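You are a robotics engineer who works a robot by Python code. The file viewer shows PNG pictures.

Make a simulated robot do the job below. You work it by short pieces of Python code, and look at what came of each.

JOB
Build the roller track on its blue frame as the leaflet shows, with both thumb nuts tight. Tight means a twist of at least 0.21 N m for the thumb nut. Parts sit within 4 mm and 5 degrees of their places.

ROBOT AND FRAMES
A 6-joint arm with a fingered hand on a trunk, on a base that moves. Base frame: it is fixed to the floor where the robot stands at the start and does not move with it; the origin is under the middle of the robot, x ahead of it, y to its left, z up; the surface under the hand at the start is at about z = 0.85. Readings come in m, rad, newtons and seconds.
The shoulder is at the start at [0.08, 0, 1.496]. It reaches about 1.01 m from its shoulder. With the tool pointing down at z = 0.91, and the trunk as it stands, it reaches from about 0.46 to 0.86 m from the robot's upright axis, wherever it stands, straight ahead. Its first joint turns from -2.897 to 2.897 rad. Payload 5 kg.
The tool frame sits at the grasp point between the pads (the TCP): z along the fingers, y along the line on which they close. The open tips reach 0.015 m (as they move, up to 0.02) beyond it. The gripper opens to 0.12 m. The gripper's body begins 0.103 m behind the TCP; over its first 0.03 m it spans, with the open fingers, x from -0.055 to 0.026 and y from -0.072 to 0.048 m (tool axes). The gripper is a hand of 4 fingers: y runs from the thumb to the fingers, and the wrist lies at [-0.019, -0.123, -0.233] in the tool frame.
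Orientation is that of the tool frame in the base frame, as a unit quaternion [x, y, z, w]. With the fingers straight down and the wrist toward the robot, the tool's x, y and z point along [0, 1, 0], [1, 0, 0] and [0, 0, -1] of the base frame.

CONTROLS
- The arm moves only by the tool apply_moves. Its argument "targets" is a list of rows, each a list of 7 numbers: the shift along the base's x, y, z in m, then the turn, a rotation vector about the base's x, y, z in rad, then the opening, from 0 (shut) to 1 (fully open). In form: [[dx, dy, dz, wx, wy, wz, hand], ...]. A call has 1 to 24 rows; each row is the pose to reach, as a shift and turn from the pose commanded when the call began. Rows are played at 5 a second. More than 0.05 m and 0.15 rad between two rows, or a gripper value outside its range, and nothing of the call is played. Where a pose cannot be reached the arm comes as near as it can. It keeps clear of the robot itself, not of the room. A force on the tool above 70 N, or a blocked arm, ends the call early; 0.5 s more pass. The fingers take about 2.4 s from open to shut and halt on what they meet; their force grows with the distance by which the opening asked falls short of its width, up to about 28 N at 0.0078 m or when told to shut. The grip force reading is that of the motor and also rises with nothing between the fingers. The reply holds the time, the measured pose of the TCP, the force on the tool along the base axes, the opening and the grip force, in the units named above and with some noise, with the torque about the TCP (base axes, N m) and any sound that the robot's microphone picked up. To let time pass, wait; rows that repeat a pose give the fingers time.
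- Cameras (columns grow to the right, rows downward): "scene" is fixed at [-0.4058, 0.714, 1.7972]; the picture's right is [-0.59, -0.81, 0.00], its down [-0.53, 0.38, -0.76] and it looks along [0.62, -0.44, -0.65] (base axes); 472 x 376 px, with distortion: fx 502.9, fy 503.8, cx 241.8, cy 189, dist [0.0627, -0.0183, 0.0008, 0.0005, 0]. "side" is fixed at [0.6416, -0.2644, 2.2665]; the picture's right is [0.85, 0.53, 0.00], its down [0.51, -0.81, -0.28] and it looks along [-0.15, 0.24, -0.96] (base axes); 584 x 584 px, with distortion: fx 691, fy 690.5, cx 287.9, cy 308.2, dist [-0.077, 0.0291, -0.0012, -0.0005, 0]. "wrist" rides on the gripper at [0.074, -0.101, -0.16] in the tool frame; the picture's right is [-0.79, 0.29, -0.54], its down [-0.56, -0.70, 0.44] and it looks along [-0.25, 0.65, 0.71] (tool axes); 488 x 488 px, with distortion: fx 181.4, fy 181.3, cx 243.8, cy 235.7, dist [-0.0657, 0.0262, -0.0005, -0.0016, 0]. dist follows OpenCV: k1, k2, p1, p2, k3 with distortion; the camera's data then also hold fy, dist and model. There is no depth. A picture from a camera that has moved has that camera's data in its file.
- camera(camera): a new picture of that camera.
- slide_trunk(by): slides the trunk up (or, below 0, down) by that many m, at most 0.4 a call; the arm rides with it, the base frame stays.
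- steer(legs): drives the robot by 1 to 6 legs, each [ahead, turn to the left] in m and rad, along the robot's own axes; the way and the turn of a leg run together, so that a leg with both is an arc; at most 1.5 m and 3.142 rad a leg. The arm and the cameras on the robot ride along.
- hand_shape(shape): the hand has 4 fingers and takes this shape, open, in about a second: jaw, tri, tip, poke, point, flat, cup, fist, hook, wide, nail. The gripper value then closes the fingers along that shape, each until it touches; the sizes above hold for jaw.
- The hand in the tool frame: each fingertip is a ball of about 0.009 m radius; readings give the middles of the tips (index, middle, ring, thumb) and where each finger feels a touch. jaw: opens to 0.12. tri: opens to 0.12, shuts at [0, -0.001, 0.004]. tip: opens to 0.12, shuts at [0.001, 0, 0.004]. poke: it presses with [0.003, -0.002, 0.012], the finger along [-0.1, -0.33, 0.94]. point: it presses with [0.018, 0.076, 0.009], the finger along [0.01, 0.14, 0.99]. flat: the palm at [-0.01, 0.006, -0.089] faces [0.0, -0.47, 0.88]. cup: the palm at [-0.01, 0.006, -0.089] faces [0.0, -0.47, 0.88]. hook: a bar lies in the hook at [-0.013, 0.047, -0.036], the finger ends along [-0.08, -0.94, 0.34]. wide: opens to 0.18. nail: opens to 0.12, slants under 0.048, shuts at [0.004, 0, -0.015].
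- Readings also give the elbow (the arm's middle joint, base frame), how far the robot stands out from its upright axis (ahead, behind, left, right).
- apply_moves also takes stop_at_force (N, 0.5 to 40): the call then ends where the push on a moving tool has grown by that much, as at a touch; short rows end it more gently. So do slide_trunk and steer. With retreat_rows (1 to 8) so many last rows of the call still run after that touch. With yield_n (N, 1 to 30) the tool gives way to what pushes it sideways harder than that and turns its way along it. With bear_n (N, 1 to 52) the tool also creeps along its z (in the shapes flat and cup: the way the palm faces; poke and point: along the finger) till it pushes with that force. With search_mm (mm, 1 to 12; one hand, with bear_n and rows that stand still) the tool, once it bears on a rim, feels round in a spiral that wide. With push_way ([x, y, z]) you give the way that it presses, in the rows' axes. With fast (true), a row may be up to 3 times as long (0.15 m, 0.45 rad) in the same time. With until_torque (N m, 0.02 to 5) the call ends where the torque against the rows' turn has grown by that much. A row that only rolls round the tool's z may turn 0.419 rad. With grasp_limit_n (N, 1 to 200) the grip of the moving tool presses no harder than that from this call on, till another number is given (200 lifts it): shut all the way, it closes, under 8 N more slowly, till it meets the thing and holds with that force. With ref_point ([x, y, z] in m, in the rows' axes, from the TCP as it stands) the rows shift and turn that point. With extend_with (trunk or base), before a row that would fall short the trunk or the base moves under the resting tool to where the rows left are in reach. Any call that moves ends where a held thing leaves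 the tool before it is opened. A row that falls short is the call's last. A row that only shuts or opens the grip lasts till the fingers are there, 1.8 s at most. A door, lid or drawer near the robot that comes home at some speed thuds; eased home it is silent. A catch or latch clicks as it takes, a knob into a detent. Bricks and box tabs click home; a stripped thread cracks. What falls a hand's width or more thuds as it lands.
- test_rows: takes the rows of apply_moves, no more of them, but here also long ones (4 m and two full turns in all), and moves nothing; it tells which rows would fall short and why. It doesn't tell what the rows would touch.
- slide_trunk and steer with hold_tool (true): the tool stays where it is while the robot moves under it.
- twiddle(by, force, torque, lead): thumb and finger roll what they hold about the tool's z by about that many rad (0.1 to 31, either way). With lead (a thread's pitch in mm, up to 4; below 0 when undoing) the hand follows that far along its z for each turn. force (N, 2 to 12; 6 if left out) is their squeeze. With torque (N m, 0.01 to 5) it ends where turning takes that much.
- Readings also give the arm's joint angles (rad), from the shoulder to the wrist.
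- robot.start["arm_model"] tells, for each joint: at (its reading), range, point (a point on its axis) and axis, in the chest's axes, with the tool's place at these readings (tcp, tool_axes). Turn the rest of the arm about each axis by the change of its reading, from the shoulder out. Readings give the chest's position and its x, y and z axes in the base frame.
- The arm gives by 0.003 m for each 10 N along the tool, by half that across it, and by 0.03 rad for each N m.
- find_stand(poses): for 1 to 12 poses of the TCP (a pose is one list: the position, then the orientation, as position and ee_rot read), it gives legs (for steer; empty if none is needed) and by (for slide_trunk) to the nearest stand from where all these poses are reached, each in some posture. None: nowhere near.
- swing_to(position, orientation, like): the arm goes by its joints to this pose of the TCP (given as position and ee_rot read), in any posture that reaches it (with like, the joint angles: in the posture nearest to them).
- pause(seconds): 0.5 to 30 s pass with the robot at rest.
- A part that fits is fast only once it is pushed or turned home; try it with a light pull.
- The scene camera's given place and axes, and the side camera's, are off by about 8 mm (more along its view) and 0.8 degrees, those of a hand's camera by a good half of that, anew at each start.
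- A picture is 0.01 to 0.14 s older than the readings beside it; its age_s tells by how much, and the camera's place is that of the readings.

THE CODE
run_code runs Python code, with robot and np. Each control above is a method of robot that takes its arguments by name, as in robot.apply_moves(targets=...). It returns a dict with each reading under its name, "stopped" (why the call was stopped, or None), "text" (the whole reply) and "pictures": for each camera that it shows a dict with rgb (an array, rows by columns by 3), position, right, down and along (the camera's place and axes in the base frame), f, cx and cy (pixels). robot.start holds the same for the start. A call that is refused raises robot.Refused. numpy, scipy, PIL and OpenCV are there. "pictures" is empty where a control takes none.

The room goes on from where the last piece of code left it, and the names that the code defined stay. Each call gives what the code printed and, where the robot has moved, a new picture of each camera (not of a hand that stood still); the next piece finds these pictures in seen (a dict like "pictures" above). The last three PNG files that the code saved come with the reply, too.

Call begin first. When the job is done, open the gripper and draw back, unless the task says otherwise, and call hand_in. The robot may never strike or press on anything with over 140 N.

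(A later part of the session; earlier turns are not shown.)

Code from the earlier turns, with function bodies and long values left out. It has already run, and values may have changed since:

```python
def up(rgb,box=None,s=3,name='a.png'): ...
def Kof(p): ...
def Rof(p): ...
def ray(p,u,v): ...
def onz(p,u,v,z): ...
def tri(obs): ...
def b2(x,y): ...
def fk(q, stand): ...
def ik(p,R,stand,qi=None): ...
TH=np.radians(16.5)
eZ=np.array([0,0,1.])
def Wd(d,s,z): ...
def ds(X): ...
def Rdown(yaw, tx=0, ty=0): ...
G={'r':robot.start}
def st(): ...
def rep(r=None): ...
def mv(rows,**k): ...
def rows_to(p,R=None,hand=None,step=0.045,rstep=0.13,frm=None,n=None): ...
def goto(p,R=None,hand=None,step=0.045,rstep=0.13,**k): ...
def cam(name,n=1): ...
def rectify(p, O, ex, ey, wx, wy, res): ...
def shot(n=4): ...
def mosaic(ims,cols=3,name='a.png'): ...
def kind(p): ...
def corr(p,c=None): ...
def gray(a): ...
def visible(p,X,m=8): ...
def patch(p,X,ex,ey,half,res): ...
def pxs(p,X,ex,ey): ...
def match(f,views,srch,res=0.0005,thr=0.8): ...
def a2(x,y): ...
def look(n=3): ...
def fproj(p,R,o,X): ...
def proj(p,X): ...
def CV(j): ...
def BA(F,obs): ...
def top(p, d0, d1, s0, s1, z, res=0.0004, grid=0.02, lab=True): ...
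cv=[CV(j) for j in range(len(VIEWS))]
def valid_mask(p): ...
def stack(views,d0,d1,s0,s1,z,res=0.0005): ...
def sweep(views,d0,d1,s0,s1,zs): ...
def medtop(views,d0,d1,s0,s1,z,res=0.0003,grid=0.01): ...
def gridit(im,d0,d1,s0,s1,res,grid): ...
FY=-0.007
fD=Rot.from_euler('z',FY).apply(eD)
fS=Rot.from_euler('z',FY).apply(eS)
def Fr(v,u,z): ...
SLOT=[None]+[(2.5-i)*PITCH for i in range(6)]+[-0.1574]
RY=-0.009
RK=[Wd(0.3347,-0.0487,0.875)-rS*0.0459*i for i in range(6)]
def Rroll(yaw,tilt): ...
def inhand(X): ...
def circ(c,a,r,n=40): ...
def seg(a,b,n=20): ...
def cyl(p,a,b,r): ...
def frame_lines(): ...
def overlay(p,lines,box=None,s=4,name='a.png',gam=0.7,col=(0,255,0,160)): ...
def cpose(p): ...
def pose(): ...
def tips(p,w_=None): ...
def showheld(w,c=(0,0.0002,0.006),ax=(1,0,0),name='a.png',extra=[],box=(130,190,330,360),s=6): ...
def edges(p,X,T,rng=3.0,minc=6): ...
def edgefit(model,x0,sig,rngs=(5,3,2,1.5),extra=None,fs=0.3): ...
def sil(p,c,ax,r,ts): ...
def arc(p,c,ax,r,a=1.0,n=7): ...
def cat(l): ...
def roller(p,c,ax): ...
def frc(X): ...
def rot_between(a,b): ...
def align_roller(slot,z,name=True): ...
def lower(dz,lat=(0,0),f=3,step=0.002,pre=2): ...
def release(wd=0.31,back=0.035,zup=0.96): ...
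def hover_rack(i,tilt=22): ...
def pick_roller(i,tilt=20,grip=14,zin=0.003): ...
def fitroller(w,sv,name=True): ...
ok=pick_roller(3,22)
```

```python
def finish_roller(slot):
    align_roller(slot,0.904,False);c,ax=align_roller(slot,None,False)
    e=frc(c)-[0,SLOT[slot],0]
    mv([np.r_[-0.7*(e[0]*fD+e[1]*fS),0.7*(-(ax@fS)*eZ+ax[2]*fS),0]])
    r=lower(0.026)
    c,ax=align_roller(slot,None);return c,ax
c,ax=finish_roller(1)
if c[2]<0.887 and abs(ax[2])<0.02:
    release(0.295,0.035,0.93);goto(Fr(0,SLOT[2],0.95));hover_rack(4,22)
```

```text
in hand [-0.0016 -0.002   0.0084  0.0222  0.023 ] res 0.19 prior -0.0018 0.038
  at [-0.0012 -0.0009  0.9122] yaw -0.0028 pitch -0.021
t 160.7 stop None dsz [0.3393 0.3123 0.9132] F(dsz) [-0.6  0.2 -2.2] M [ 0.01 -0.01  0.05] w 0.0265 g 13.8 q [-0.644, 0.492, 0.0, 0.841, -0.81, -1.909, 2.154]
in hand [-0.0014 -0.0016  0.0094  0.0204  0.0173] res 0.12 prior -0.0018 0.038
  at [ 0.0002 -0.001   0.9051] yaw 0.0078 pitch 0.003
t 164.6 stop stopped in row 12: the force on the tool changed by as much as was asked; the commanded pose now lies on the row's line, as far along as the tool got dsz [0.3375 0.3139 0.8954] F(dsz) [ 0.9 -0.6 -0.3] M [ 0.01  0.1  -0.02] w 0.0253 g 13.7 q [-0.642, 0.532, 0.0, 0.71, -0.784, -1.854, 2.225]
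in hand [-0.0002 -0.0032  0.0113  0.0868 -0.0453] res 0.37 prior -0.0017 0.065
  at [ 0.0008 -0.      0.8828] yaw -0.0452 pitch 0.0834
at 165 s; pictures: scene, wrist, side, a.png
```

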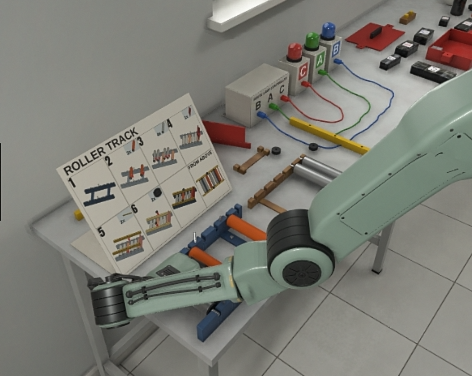

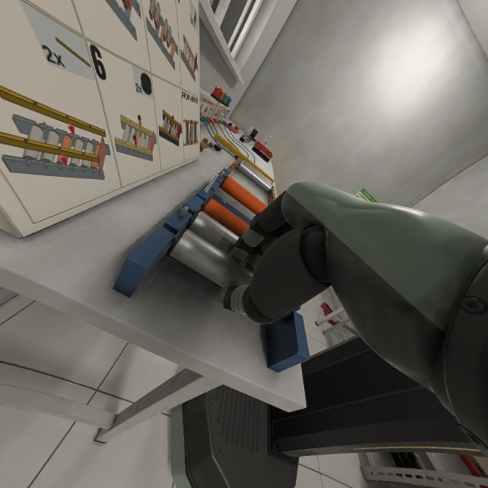

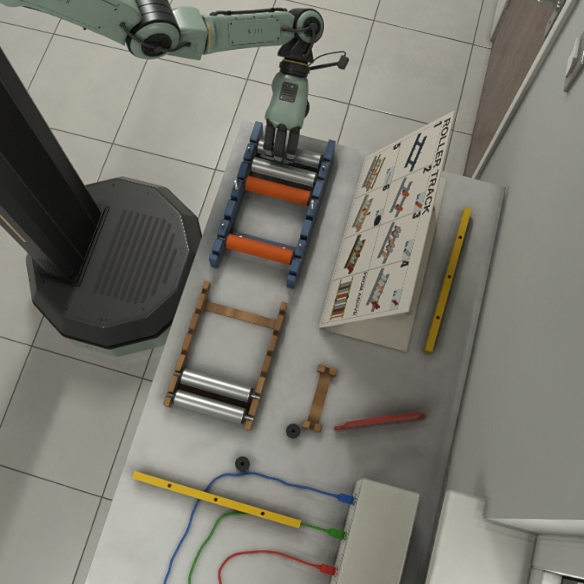

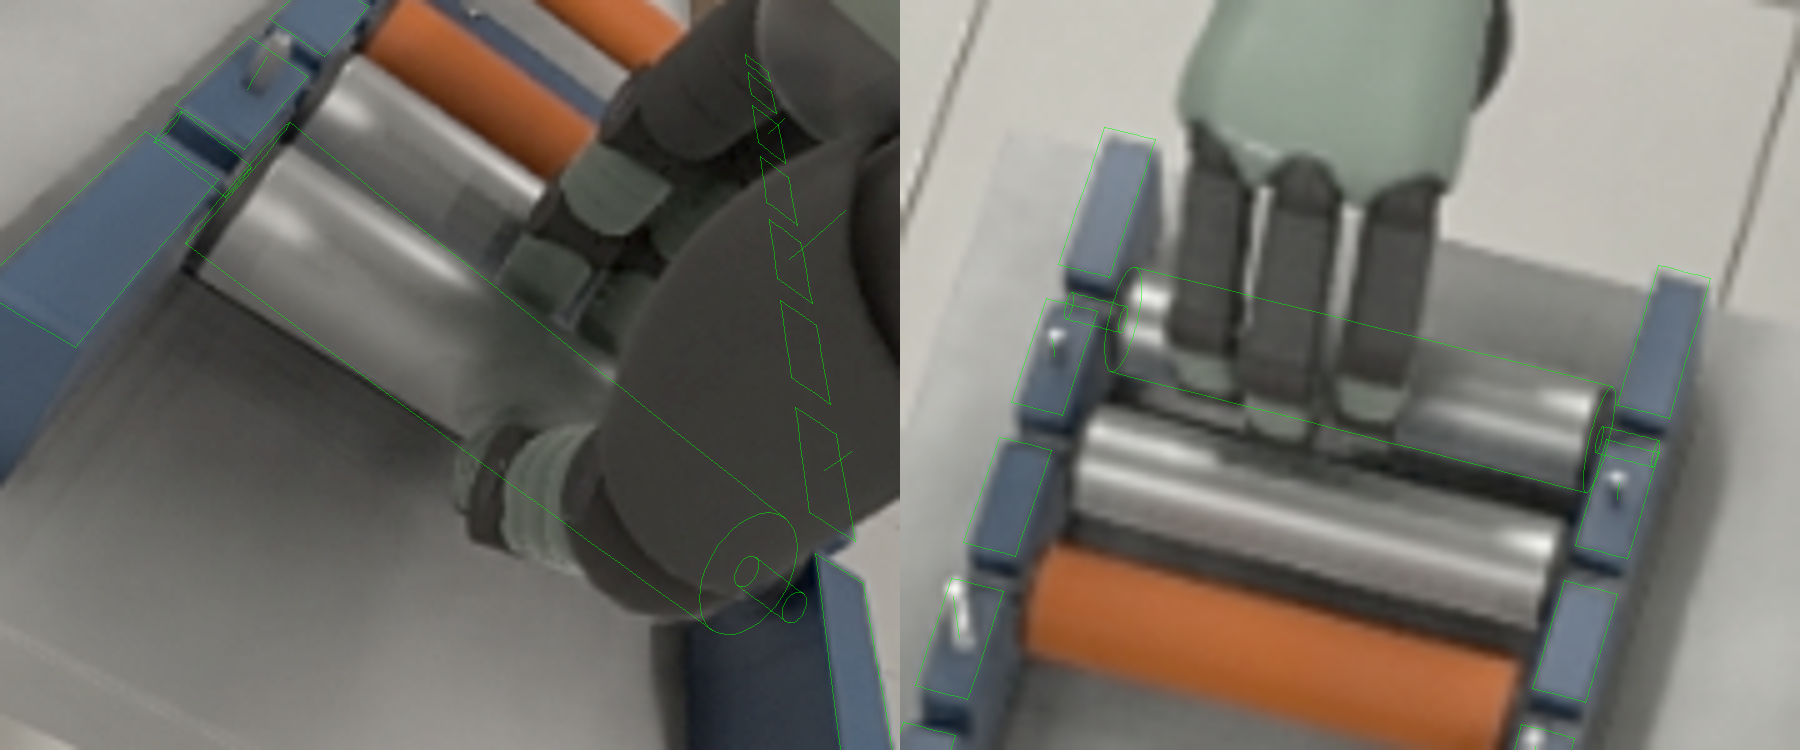

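```python
def fitroller(w,sv,name=True):
    P_,R=cpose(w);pw=corr(w);ps=corr(sv);ft=np.array(G['r']['fingertips'])
    k=np.polyfit(ft[:3,0],ft[:3,1],1);yc=(k[1]+ft[3,1])/2
    def geo(x):
        ax=R@np.array([1,x[3],x[4]]);return P_+R@x[:3],ax/np.linalg.norm(ax)
    def model(x):
        c,ax=geo(x)
        return [(pw,*cat([sil(pw,c,ax,0.016,np.r_[np.linspace(0.02,0.068,10),0.0735,0.074,0.0745]),sil(pw,c,ax,0.004,np.linspace(0.08,0.09,3)),arc(pw,c+ax*0.0725,ax,0.016),arc(pw,c+ax*0.093,ax,0.004,0.7,3)])),
                (ps,*cat([sil(ps,c,ax,0.016,np.r_[np.linspace(0.022,0.068,8),-0.069,-0.067,-0.065]),arc(ps,c+ax*0.0725,ax,0.016)]))]
    x0=G.get('x0');x0=[-0.001,yc+0.0003,0.008,0.027,0.01] if x0 is None else x0
    x,e=edgefit(model,x0,np.array([.002,.0007,.002,.012,.02]),(2.5,2,1.5))
    if e<0.25: G['x0']=x
    c,ax=geo(x);print('in hand',x,'res',round(e,2),'prior',round(yc,4),round(k[0],3))
    if name:
        uv=proj(ps,c)[0].astype(int)
        a=overlay(pw,roller(pw,c,ax)+frame_lines(),(130,200,310,350),5,None,col=(0,255,0,120));b=overlay(ps,roller(ps,c,ax)+frame_lines(),(uv[0]-60,uv[1]-50,uv[0]+60,uv[1]+50),7.5,None,col=(0,255,0,120));mosaic([a,b],2,'a.png')
    return x,c,ax
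release(0.295,0.035,0.93);goto(Fr(0,SLOT[2],0.95));hover_rack(4,22)
up(cam('side',2)['rgb'],(205,110,345,300),5,'b.png')
ok=pick_roller(4,22);print(ok);G['x0']=None
if ok:
    R=Rroll(FY+0.025,15);goto(Fr(0,SLOT[5],0.955),R,step=0.035);rep();goto(Fr(0,SLOT[5],0.928),R,step=0.01,stop_at_force=3)
    align_roller(5,None)
```

```text
t 166.4 stop None dsz [0.3375 0.314  0.8955] F(dsz) [-0.1 -0.2  0.8] M [-0.03 -0.    0.03] w 0.035 g 0.0 q [-0.644, 0.532, 0.0, 0.714, -0.784, -1.855, 2.227]
t 168.4 stop None dsz [0.3374 0.327  0.9279] F(dsz) [-0.8 -0.4 -0.1] M [0.01 0.01 0.  ] w 0.035 g 0.1 q [-0.661, 0.504, 0.0, 0.866, -0.806, -1.953, 2.145]
t 173.7 stop None dsz [ 0.3334 -0.2211  0.9022] F(dsz) [-0.3 -0.5  0.9] M [0.01 0.03 0.02] w 0.035 g 0.1 q [0.421, 0.297, 0.0, 1.094, -1.056, -1.129, 1.515]
[0.0019 0.0021 0.0211]
t 176.3 stop None dsz [ 0.3343 -0.2298  0.878 ] F(dsz) [-0.1  0.4  0.5] M [ 0.02 -0.01  0.  ] w 0.035 g 0.0 q [0.436, 0.337, 0.0, 0.949, -1.103, -1.061, 1.618]
[-0.0024  0.0015  0.0041]
t 177.7 stop None dsz [ 0.3337 -0.2313  0.8785] F(dsz) [ 0.5 -0.4  0.9] M [-0.01  0.07  0.11] w 0.0269 g 13.6 q [0.436, 0.339, 0.0, 0.951, -1.103, -1.059, 1.614]
[[0.008, 0.0208, 0.0047], [-0.0139, 0.022, 0.005], [-0.0367, 0.0205, 0.0009], [-0.0003, -0.0238, 0.0032]] [[0.0079, 0.0144, 0.0037], [-0.0148, 0.0153, 0.0043], [-0.0356, 0.0136, 0.0017], [0.0003, -0.0168, 0.0035]]
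t 178.9 stop None dsz [ 0.333  -0.231   0.8936] F(dsz) [ 0.3 -0.1 -1.3] M [-0.02  0.01  0.  ] w 0.0264 g 13.9 q [0.438, 0.318, 0.0, 1.03, -1.073, -1.086, 1.555]
[[0.008, 0.0208, 0.0047], [-0.0142, 0.0212, 0.0055], [-0.0366, 0.019, 0.0011], [0.001, -0.0256, 0.0033]] [[0.0082, 0.0145, 0.0041], [-0.0142, 0.0137, 0.0046], [-0.0346, 0.0117, 0.0024], [0.0001, -0.017, 0.0049]]
t 180.0 stop None dsz [ 0.3337 -0.2314  0.9578] F(dsz) [ 0.2  0.  -0.8] M [ 0.02 -0.01  0.01] w 0.0252 g 14.6 q [0.438, 0.274, 0.0, 1.288, -0.988, -1.197, 1.353]
[[0.008, 0.0208, 0.0047], [-0.0157, 0.0207, 0.0037], [-0.0366, 0.019, 0.0011], [-0.0003, -0.0244, 0.0035]] [[0.0076, 0.0141, 0.0042], [-0.0145, 0.0137, 0.005], [-0.0362, 0.012, 0.0024], [-0.0003, -0.0166, 0.0041]]
True
t 182.7 stop None dsz [0.3368 0.1192 0.9549] F(dsz) [-0.4  0.7 -2.1] M [-0.02  0.01 -0.01] w 0.024 g 14.2 q [-0.272, 0.195, 0.0, 1.454, -0.913, -1.826, 1.667]
in hand [-0.0029 -0.0019  0.0071  0.0147 -0.0043] res 0.2 prior -0.0023 0.016
  at [-0.0027  0.      0.9194] yaw 0.0178 pitch 0.006
at 185 s; pictures: scene, wrist, side, b.png, a.png
```

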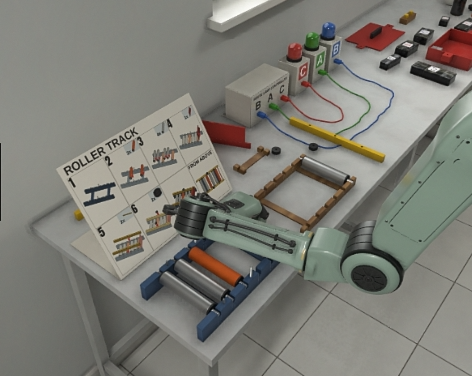

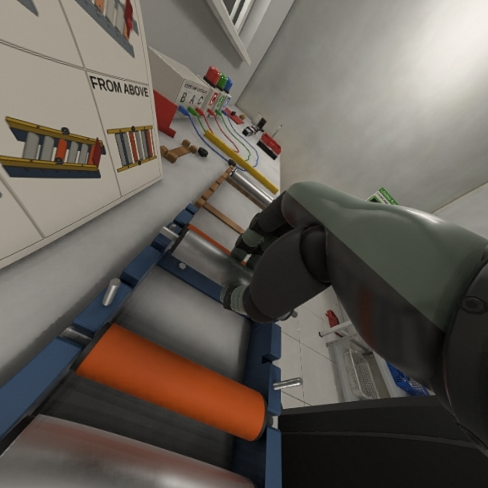

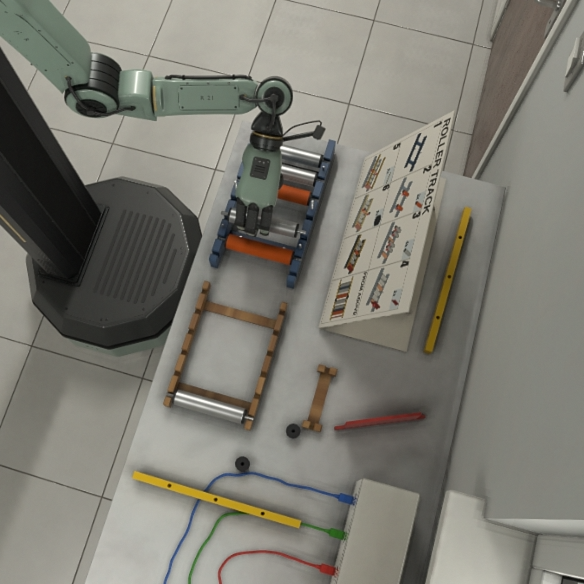

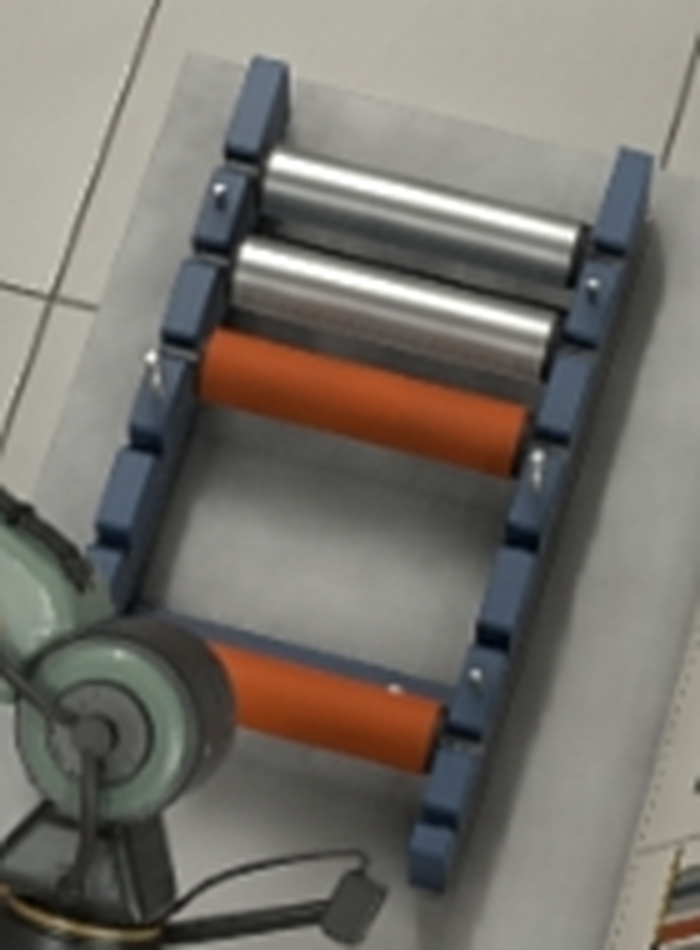

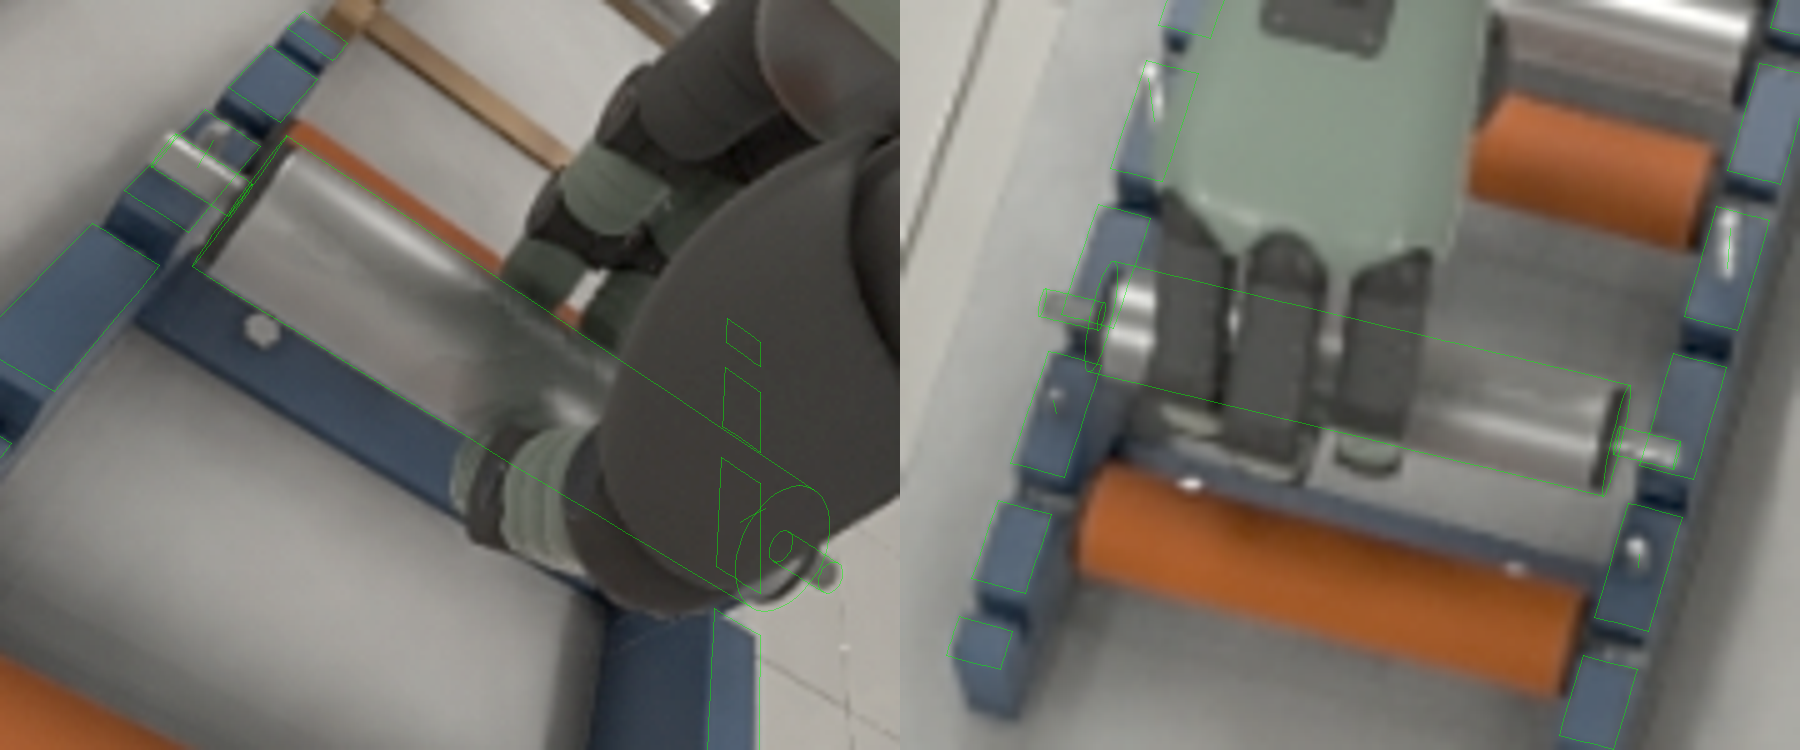

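```python
c,ax=finish_roller(5)
if c[2]<0.887 and abs(ax[2])<0.02:
    release(0.29,0.035,0.96)
    for t in (0,10,20):
        print(t,ik(RK[5]+[0,0,0.008],Rroll(RY,t),st(),G['r']['joint angles'])[1:])
```

```text
in hand [-0.0028 -0.0018  0.0071  0.0219 -0.0026] res 0.2 prior -0.0023 0.016
  at [-0.0026 -0.      0.9193] yaw 0.0104 pitch 0.0062
t 186.4 stop None dsz [0.3377 0.1209 0.9121] F(dsz) [-0.7  0.7 -2.7] M [-0.01  0.03 -0.02] w 0.024 g 14.0 q [-0.265, 0.209, 0.0, 1.318, -0.878, -1.747, 1.766]
in hand [-0.0028 -0.0013  0.0074  0.0201 -0.0024] res 0.17 prior -0.0023 0.043
  at [-0.0003 -0.0003  0.9056] yaw -0.0051 pitch 0.0061
t 190.4 stop stopped in row 12: the force on the tool changed by as much as was asked; the commanded pose now lies on the row's line, as far along as the tool got dsz [0.339  0.1209 0.8937] F(dsz) [-0.5  0.4 -1.6] M [ 0.03 -0.02 -0.02] w 0.0239 g 14.0 q [-0.267, 0.22, 0.0, 1.243, -0.874, -1.707, 1.806]
in hand [-0.0027 -0.0014  0.0074  0.0257 -0.0083] res 0.15 prior -0.0012 0.043
  at [-0.0001  0.      0.8852] yaw -0.0017 pitch 0.0035
t 192.6 stop None dsz [0.3376 0.1211 0.8936] F(dsz) [1.1 1.2 0.8] M [-0.06  0.03  0.03] w 0.0355 g 0.0 q [-0.269, 0.222, 0.0, 1.241, -0.876, -1.709, 1.806]
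t 194.6 stop None dsz [0.3368 0.1285 0.9265] F(dsz) [0.2 0.5 0.5] M [-0.   -0.04 -0.01] w 0.0351 g 0.0 q [-0.286, 0.211, 0.0, 1.353, -0.885, -1.785, 1.738]
0 (np.float64(5.61987550074447e-11), np.float64(0.912649517652321))
10 (np.float64(1.6246249874556592e-11), np.float64(0.9206480044446808))
20 (np.float64(3.1336583365154006e-11), np.float64(0.8589195472411826))
at 195 s; pictures: scene, wrist, side, a.png
```

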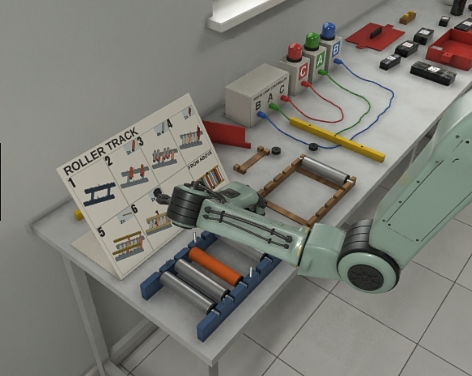

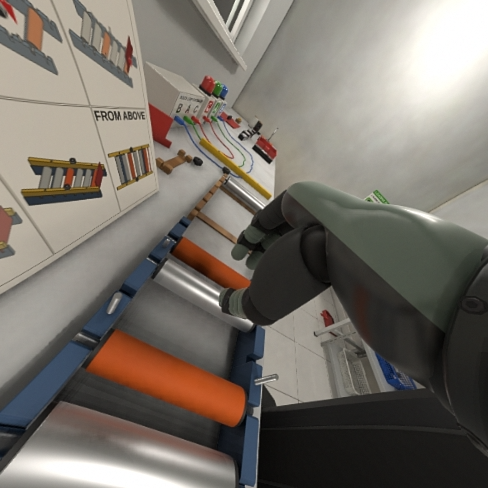

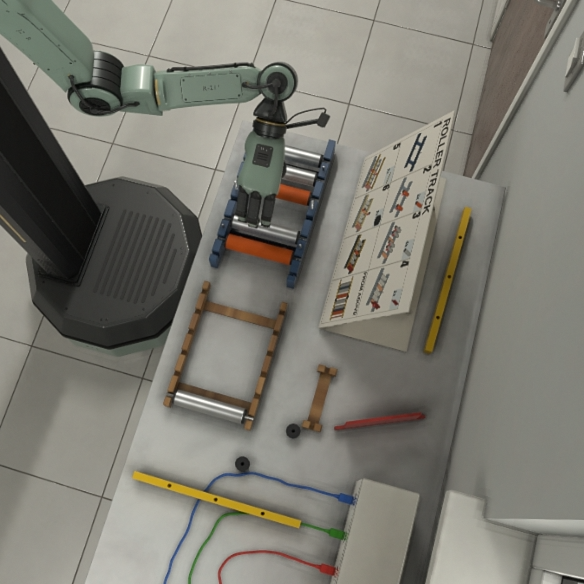

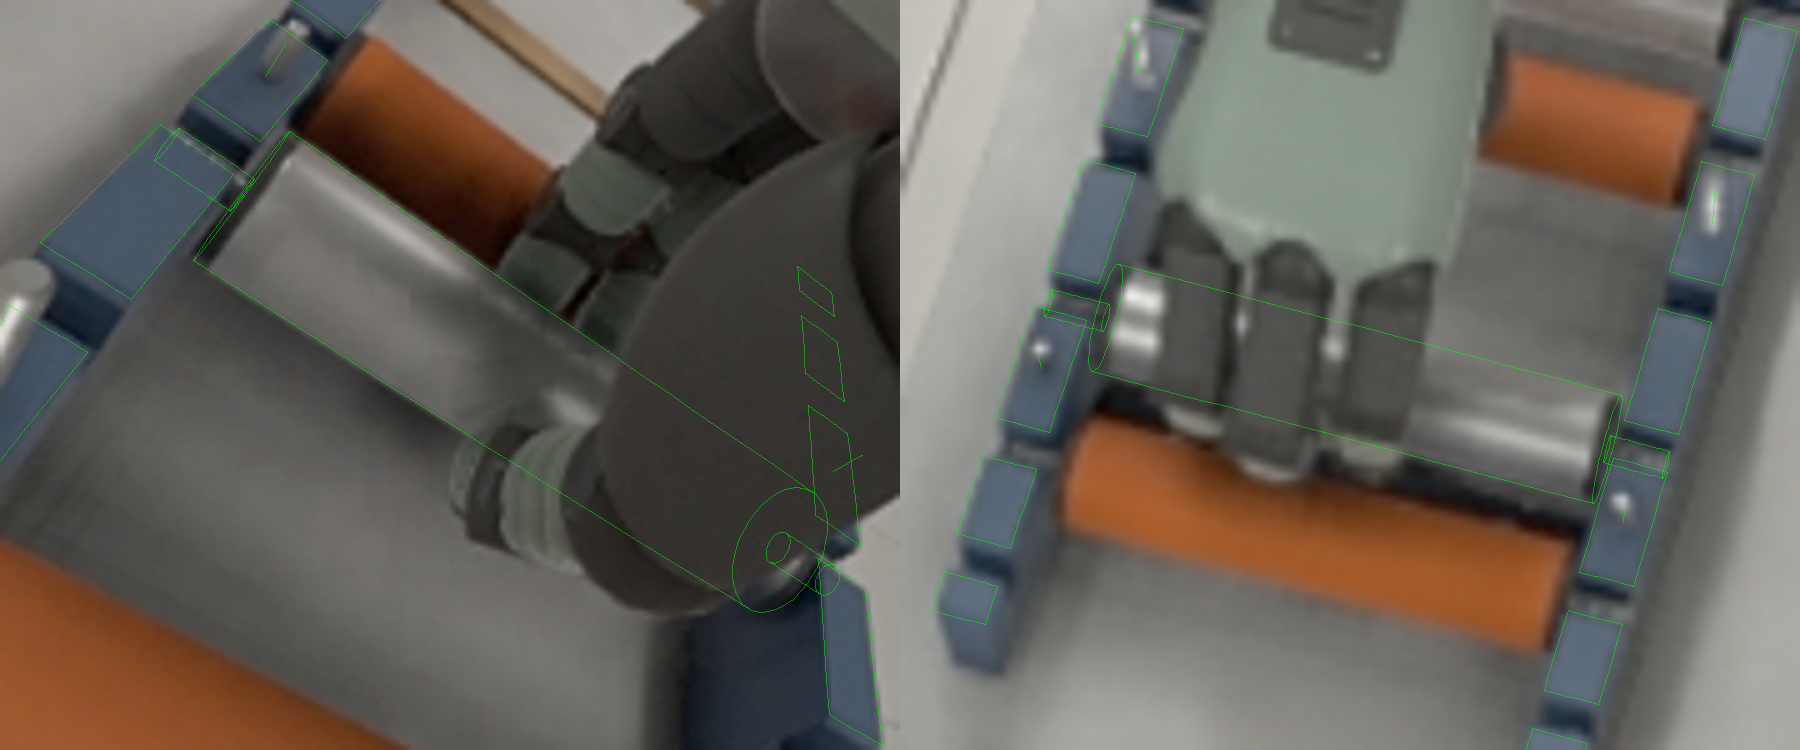

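```python
hover_rack(5,3)
ok=pick_roller(5,3,zin=0.0055);print(ok);G['x0']=None
if ok:
    R=Rroll(FY+0.02,0);goto(Fr(0,SLOT[4],0.96),R,step=0.035);rep();goto(Fr(0,SLOT[4],0.932),R,step=0.01,stop_at_force=3)
    align_roller(4,None)
```

```text
t 200.3 stop None dsz [ 0.332  -0.2765  0.9056] F(dsz) [ 0.8 -0.4 -0.4] M [-0.   -0.01 -0.03] w 0.0359 g 0.0 q [0.627, 0.44, 0.0, 1.049, -0.621, -1.127, 1.126]
[ 0.0008 -0.0005  0.0191]
t 202.7 stop None dsz [ 0.3334 -0.2751  0.8806] F(dsz) [ 0.6 -0.2 -0.6] M [ 0.01 -0.   -0.02] w 0.0359 g 0.2 q [0.623, 0.464, 0.0, 0.934, -0.649, -1.056, 1.19]
[-0.0015  0.0024  0.0062]
t 204.2 stop None dsz [ 0.3332 -0.2755  0.8808] F(dsz) [-0.4 -2.1 -0.3] M [-0.02  0.01  0.1 ] w 0.0277 g 13.8 q [0.625, 0.463, 0.0, 0.937, -0.649, -1.054, 1.185]
[[0.008, 0.0218, 0.0053], [-0.0137, 0.0227, 0.0038], [-0.0352, 0.022, 0.0004], [0.0, -0.0222, 0.0023]] [[0.0067, 0.0165, 0.0056], [-0.0139, 0.016, 0.0062], [-0.0369, 0.0157, 0.0033], [0.0003, -0.015, 0.0046]]
t 205.4 stop None dsz [ 0.3328 -0.2753  0.8967] F(dsz) [ 0.3  0.2 -2. ] M [-0.03  0.01 -0.03] w 0.0277 g 13.8 q [0.623, 0.447, 0.0, 1.011, -0.63, -1.105, 1.148]
[[0.008, 0.0218, 0.0053], [-0.0139, 0.0223, 0.0044], [-0.0362, 0.0205, -0.0001], [0.0, -0.0222, 0.0023]] [[0.0083, 0.0164, 0.0057], [-0.0139, 0.0147, 0.0057], [-0.0363, 0.0137, 0.0033], [-0.0001, -0.0145, 0.0049]]
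t 206.6 stop None dsz [ 0.3333 -0.2764  0.9605] F(dsz) [ 0.1  0.4 -1.8] M [-0.01  0.01  0.01] w 0.0277 g 14.6 q [0.625, 0.422, 0.0, 1.237, -0.583, -1.271, 1.023]
[[0.008, 0.0218, 0.0053], [-0.0139, 0.0223, 0.0044], [-0.0362, 0.0184, 0.0003], [0.0, -0.0222, 0.0023]] [[0.008, 0.0162, 0.0059], [-0.0139, 0.0148, 0.006], [-0.0359, 0.0132, 0.0039], [0.0005, -0.0156, 0.005]]
True
t 209.8 stop None dsz [0.3355 0.169  0.9609] F(dsz) [ 0.3 -0.2 -2.2] M [ 0.01  0.04 -0.02] w 0.0265 g 14.0 q [-0.255, 0.19, 0.0, 1.599, -0.665, -1.888, 1.628]
in hand [-0.0016 -0.0001  0.0106  0.0142 -0.0867] res 0.14 prior 0.0007 0.091
  at [-0.0016  0.0001  0.9203] yaw -0.0006 pitch 0.0859
at 212 s; pictures: scene, wrist, side, a.png
```

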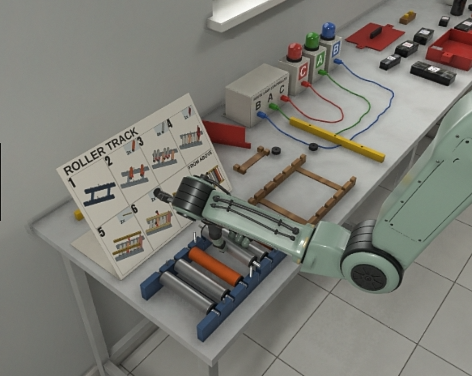

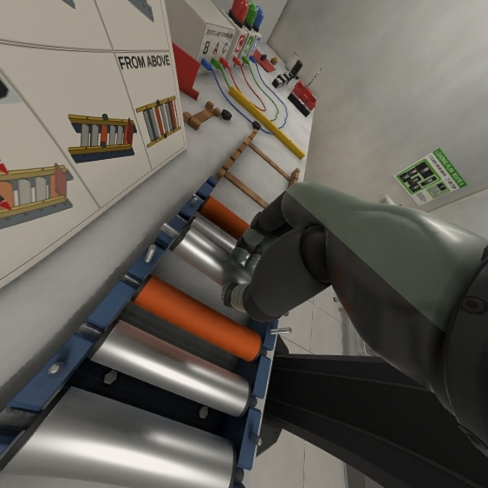

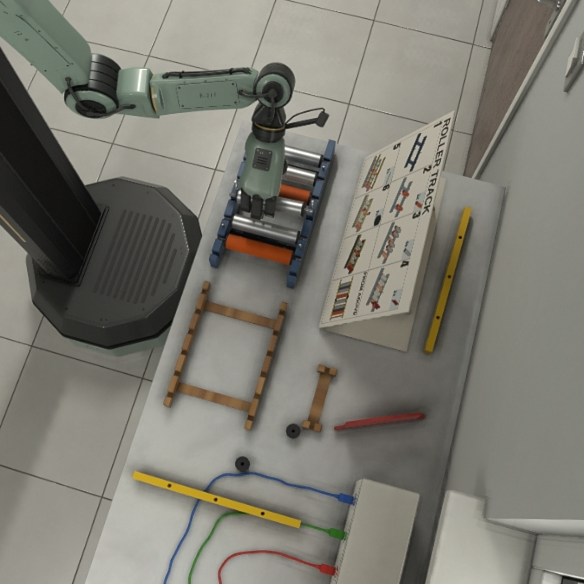

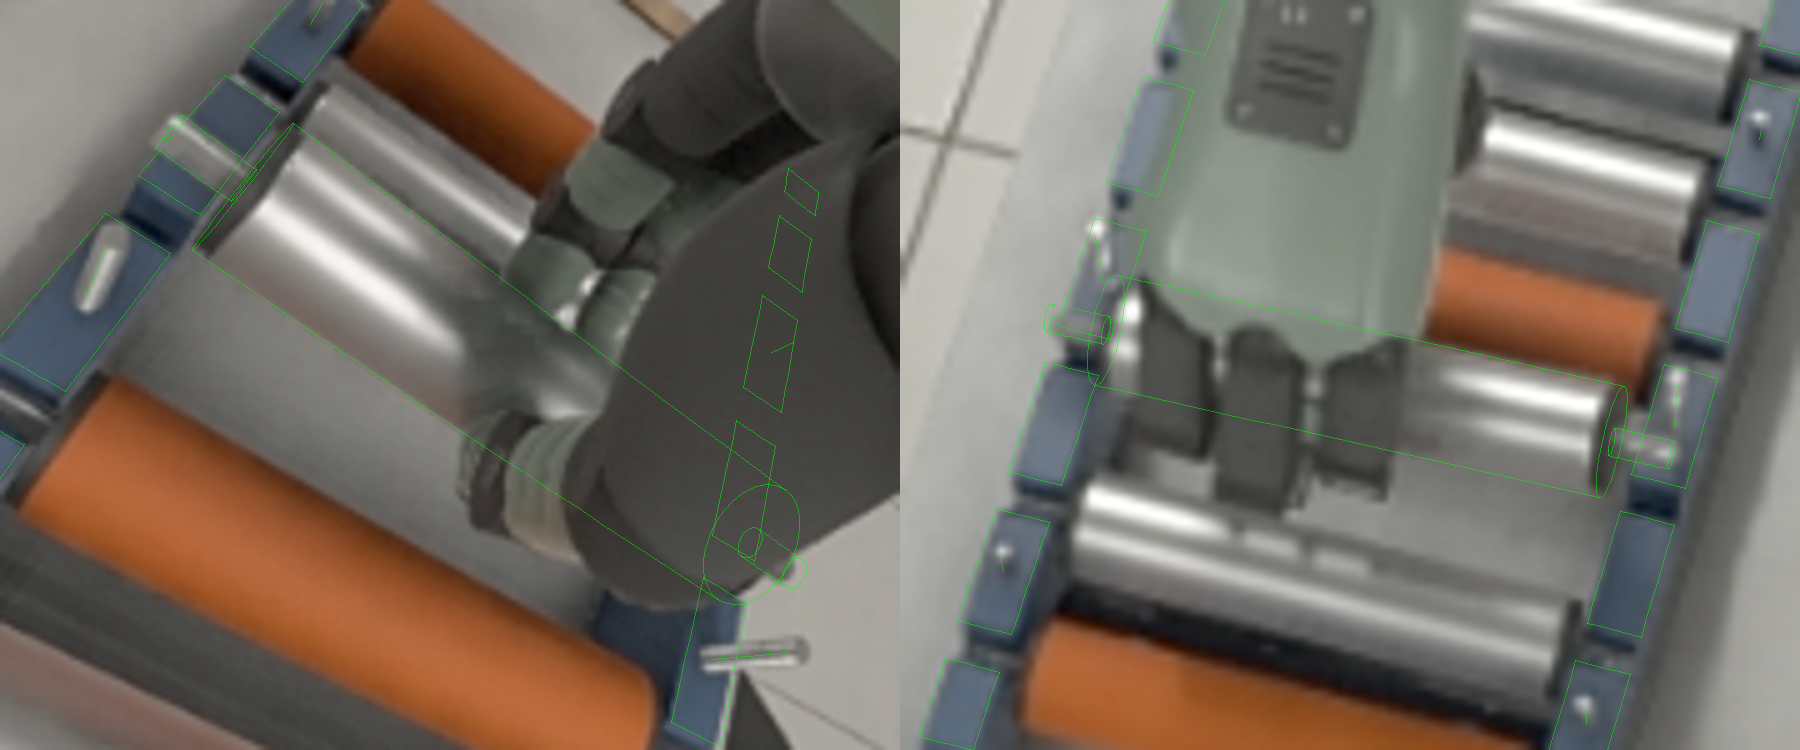

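```python
c,ax=finish_roller(4);print(G['r']['text'])
```

```text
in hand [-0.0014  0.0001  0.011   0.0091 -0.0958] res 0.12 prior 0.0007 0.091
  at [-0.0013 -0.0001  0.92  ] yaw 0.0046 pitch 0.0951
t 213.7 stop None dsz [0.3393 0.1683 0.9155] F(dsz) [-0.4 -0.1 -1.9] M [ 0.02 -0.01 -0.02] w 0.0256 g 14.0 q [-0.239, 0.251, 0.0, 1.388, -0.63, -1.838, 1.663]
in hand [-0.0006 -0.0006  0.0107 -0.0027 -0.1315] res 0.21 prior 0.0007 0.091
  at [0.0006 0.0001 0.9058] yaw 0.0174 pitch 0.0371
t 217.3 stop stopped in row 10: the force on the tool changed by as much as was asked; the commanded pose now lies on the row's line, as far along as the tool got dsz [0.3396 0.1694 0.9016] F(dsz) [ 0.1 -0.7 -1.1] M [-0.03  0.03  0.01] w 0.0248 g 14.0 q [-0.237, 0.276, 0.0, 1.307, -0.62, -1.824, 1.691]
in hand [-0.0003  0.      0.0126 -0.004  -0.1626] res 0.23 prior -0.0007 0.124
  at [-0.0007 -0.0008  0.8893] yaw 0.0055 pitch 0.0391
clock: 217.8
position: [0.276, 0.2563, 0.9027]
ee_rot: [0.988, 0.14, -0.06, 0.011]
contact_force: [0.1, 0.9, 0.0]
mean force: [0.27, 0.02, -0.88]
moment: [-0.08, 0.0, 0.02]
width: 0.0248
grip_force: 14.0
shape: jaw
fingertips: [[0.0088, 0.0205, 0.0041], [-0.0145, 0.0216, 0.0044], [-0.0352, 0.0149, -0.0005], [-0.0004, -0.022, 0.0022]]
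touch: [[0.009, 0.0148, 0.0054], [-0.0146, 0.0144, 0.0074], [-0.0349, 0.0116, 0.0065], [0.001, -0.0151, 0.0063]]
joint angles: [-0.237, 0.274, 0.0, 1.311, -0.62, -1.824, 1.689]
elbow: [-0.0434, 0.2078, 1.1669]
trunk travel left (down, up): [-0.83, 0.01]
robot x, y, heading: [-0.249, 0.1102, 0.29]
stands out: [0.658, 0.296, 0.338, 0.338]
chest position: [-0.248, 0.1118, 1.5514]
chest axes: [[0.9586, 0.2849, -0.0001], [-0.2849, 0.9586, -0.0001], [0.0001, 0.0001, 1.0]]
at 218 s; pictures: scene, wrist, side, a.png
```

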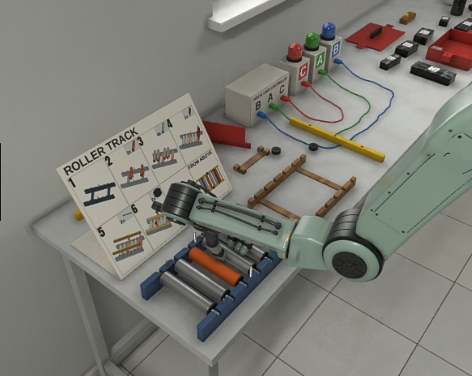

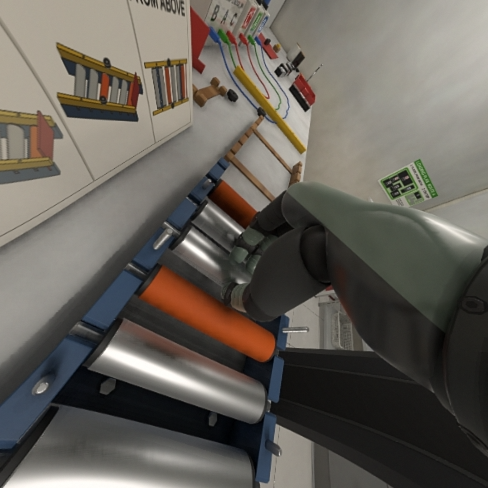

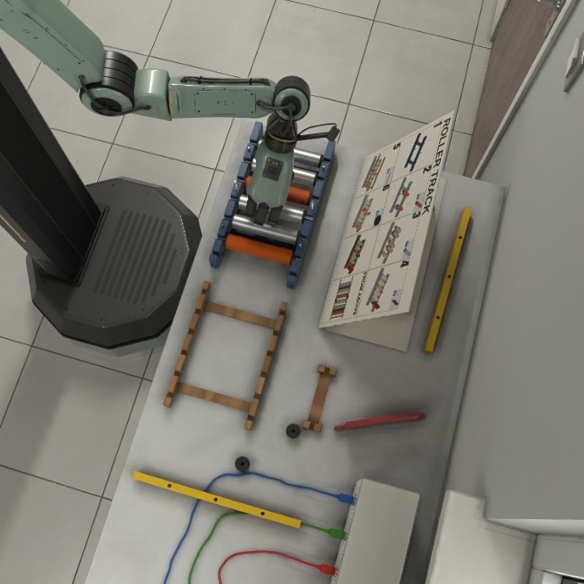

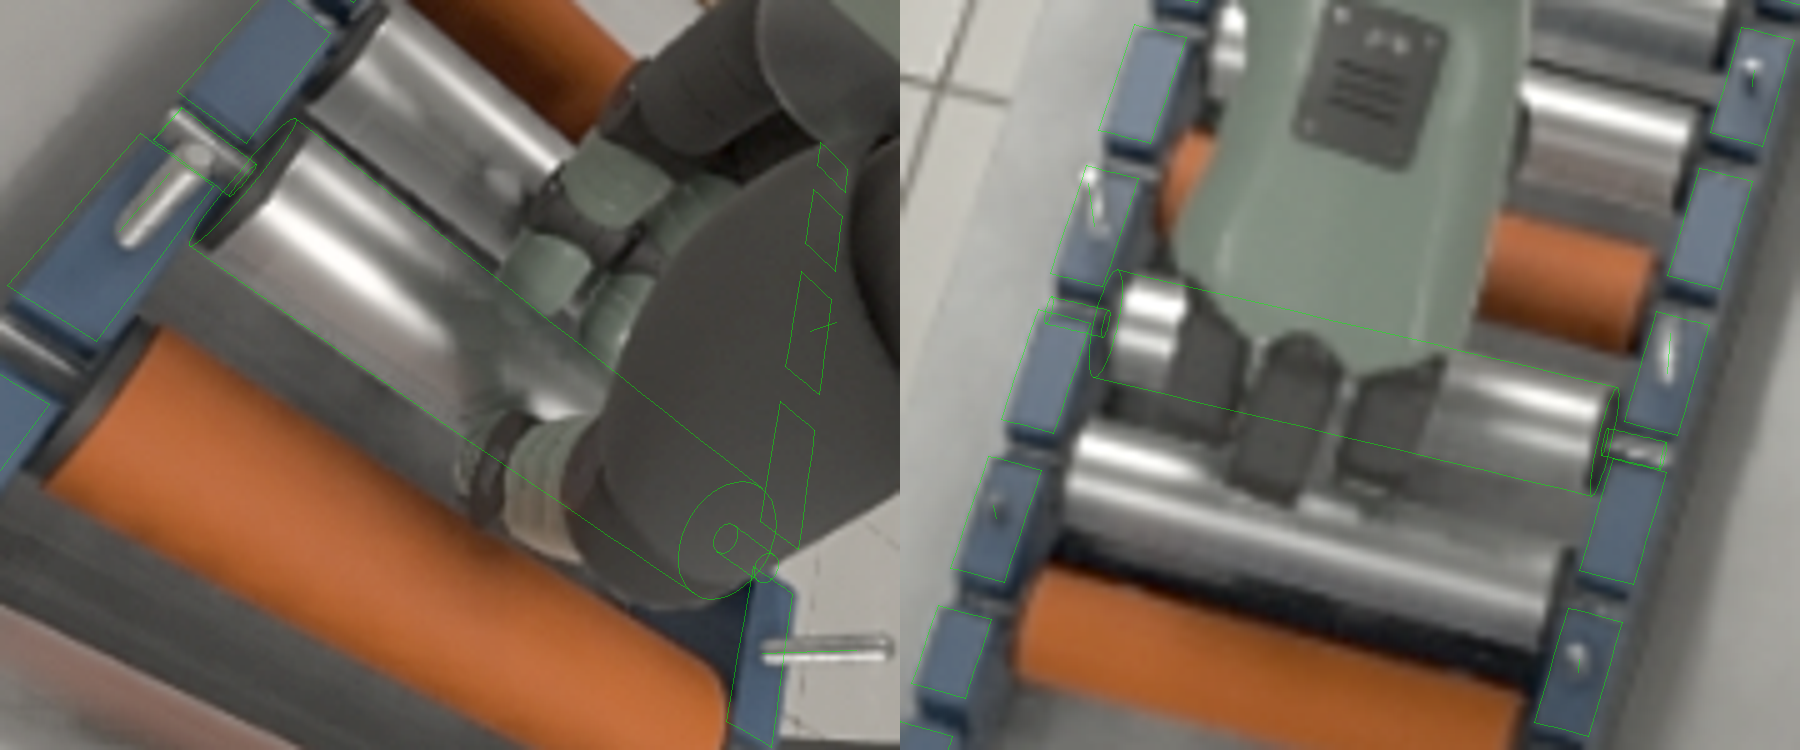

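```python
r=lower(0.003,(0,0.0005),f=5,step=0.001)
mv([[0,0,0,0,0,0,0.27]]*2);rep();print(G['r']['text'])
r=mv([[0,0,0.003*(i+1),0,0,0,0.27] for i in range(6)],stop_at_force=5);rep()
w=look(2);p=corr(w);overlay(p,roller(p,Fr(0,SLOT[4],0.885),fD)+frame_lines(),(100,180,330,400),4.5,'a.png');
```

```text
t 219.2 stop stopped in row 3: the force on the tool changed by as much as was asked; the commanded pose now lies on the row's line, as far along as the tool got dsz [0.3379 0.1674 0.9006] F(dsz) [-0.7  0.2  1.1] M [-0.1   0.07 -0.03] w 0.0236 g 14.1 q [-0.241, 0.278, 0.0, 1.299, -0.627, -1.826, 1.696]
t 220.8 stop None dsz [0.3388 0.169  0.9028] F(dsz) [-0.  -0.4  4.5] M [-0.06  0.05 -0.04] w 0.0326 g 0.0 q [-0.236, 0.276, 0.0, 1.309, -0.618, -1.826, 1.693]
clock: 220.8
position: [0.2768, 0.2583, 0.9028]
ee_rot: [0.989, 0.137, -0.06, 0.009]
contact_force: [0.1, -0.4, 4.5]
mean force: [0.13, -0.14, 2.67]
moment: [-0.07, 0.03, -0.04]
width: 0.0326
grip_force: 0.0
shape: jaw
fingertips: [[0.0082, 0.0249, 0.0051], [-0.0138, 0.0246, 0.0049], [-0.0351, 0.0194, -0.0002], [0.0, -0.0249, 0.0026]]
touch: [-, [-0.0137, 0.04, 0.0056], -, [0.0042, -0.0338, 0.0088]]
joint angles: [-0.236, 0.276, 0.0, 1.309, -0.618, -1.826, 1.693]
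elbow: [-0.0408, 0.211, 1.1718]
joints allow a turn about the tool's z of: [0.698, -4.189]
trunk travel left (down, up): [-0.83, 0.01]
robot x, y, heading: [-0.249, 0.1102, 0.288]
stands out: [0.658, 0.296, 0.338, 0.338]
chest position: [-0.2478, 0.111, 1.551]
chest axes: [[0.9586, 0.2848, 0.0003], [-0.2848, 0.9586, 0.0001], [-0.0003, -0.0001, 1.0]]
t 222.4 stop None dsz [0.3384 0.1696 0.9175] F(dsz) [-0.4  0.1 -0.1] M [ 0.02 -0.03  0.03] w 0.0339 g 0.1 q [-0.236, 0.271, 0.0, 1.365, -0.625, -1.866, 1.66]
at 223 s; pictures: scene, wrist, side, a.png
```

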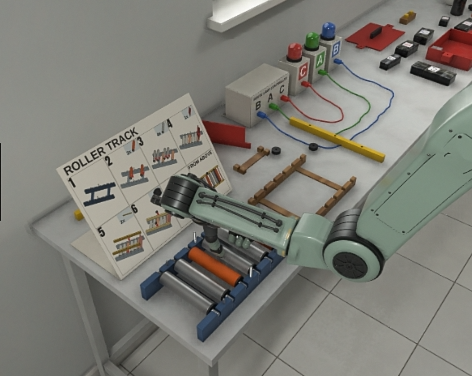

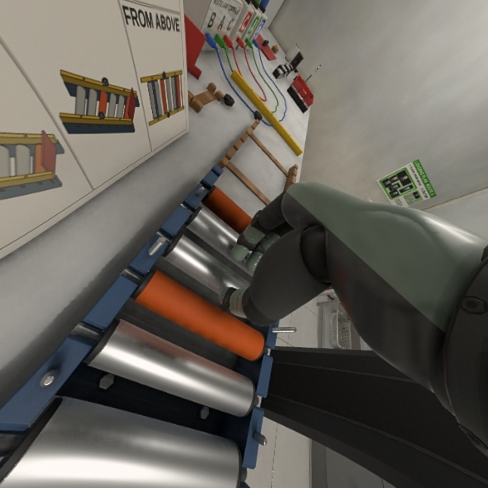

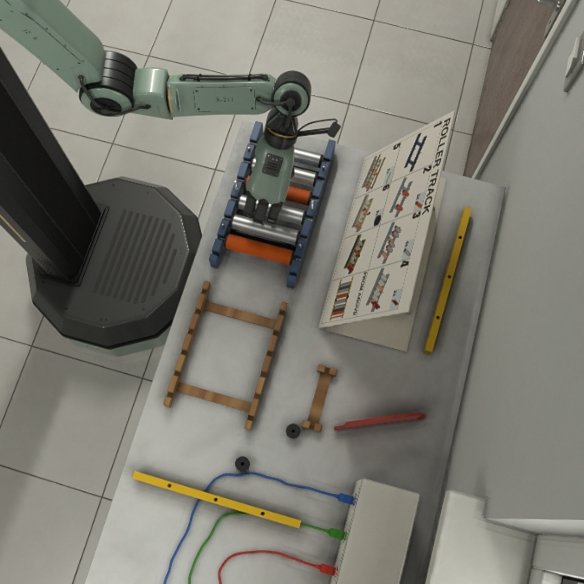

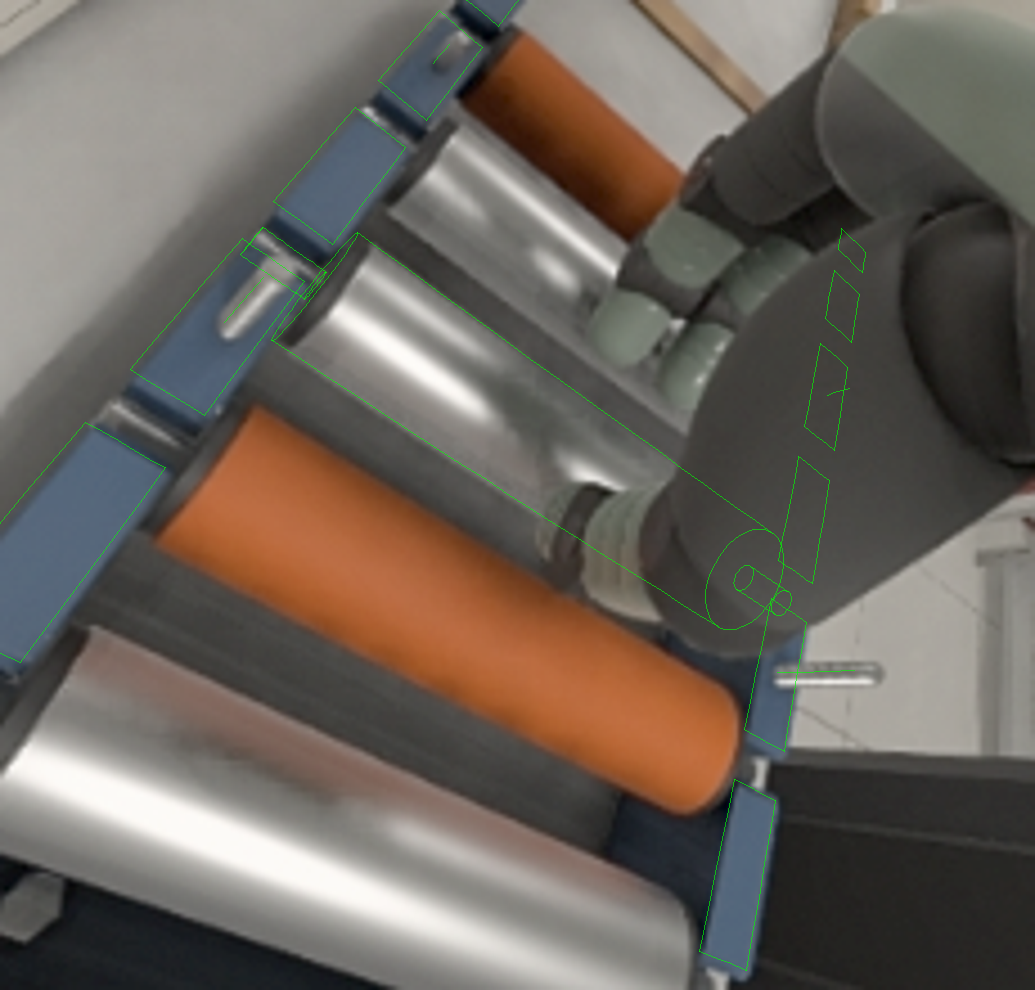

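```python
p,R=pose();goto(p+[0,0,0.04]);goto(Wd(0.36,0.12,1.0),Rdown(TH-0.6),hand=1.0);rep()
w1=look(3)
goto(Wd(0.40,0.0,1.02),Rdown(TH+0.3,0.2));w2=look(3);rep()
goto(Wd(0.42,-0.2,1.03),Rdown(TH-0.1));w3=look(3);rep()
S1=cam('side',4)
mosaic([top(corr(v),0.22,0.45,-0.02,0.38,0.885) for v in (w1,w2,S1)],1,'a.png')
Xp=Wd(0.675,-0.221,0.875)
ims=[]
PV=[cv[j] for j in (2,3,4,9,10,27,28,29,30)]
BX=[]
for p in PV:
    uv=proj(p,Xp)[0].astype(int);b=(uv[0]-75,uv[1]-60,uv[0]+75,uv[1]+60);BX.append(b);ims.append(overlay(p,[],b,4,None))
mosaic(ims,3,'b.png');print(BX)
```

```text
t 225.8 stop None dsz [0.3588 0.1184 1.0002] F(dsz) [ 0.2  0.2 -0.3] M [ 0.   -0.03  0.04] w 0.1145 g 0.0 q [0.01, 0.005, 0.0, 1.941, -0.349, -1.393, 0.552]
t 229.5 stop None dsz [0.401  0.0004 1.0182] F(dsz) [-0.2  0.9 -0.7] M [-0.02 -0.03 -0.01] w 0.1145 g 0.1 q [0.44, 0.361, 0.0, 1.581, 0.293, -1.604, -0.679]
t 231.5 stop None dsz [ 0.4175 -0.2004  1.0305] F(dsz) [-0.6  0.1  0.3] M [ 0.02 -0.01  0.01] w 0.1145 g 0.1 q [0.744, 0.506, 0.0, 1.326, 0.387, -1.312, -0.646]
[(np.int64(77), np.int64(113), np.int64(227), np.int64(233)), (np.int64(-30), np.int64(87), np.int64(120), np.int64(207)), (np.int64(-18), np.int64(48), np.int64(132), np.int64(168)), (np.int64(303), np.int64(353), np.int64(453), np.int64(473)), (np.int64(277), np.int64(346), np.int64(427), np.int64(466)), (np.int64(181), np.int64(46), np.int64(331), np.int64(166)), (np.int64(177), np.int64(117), np.int64(327), np.int64(237)), (np.int64(304), np.int64(363), np.int64(454), np.int64(483)), (np.int64(147), np.int64(76), np.int64(297), np.int64(196))]
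at 231 s; pictures: scene, wrist, side, a.png, b.png
```

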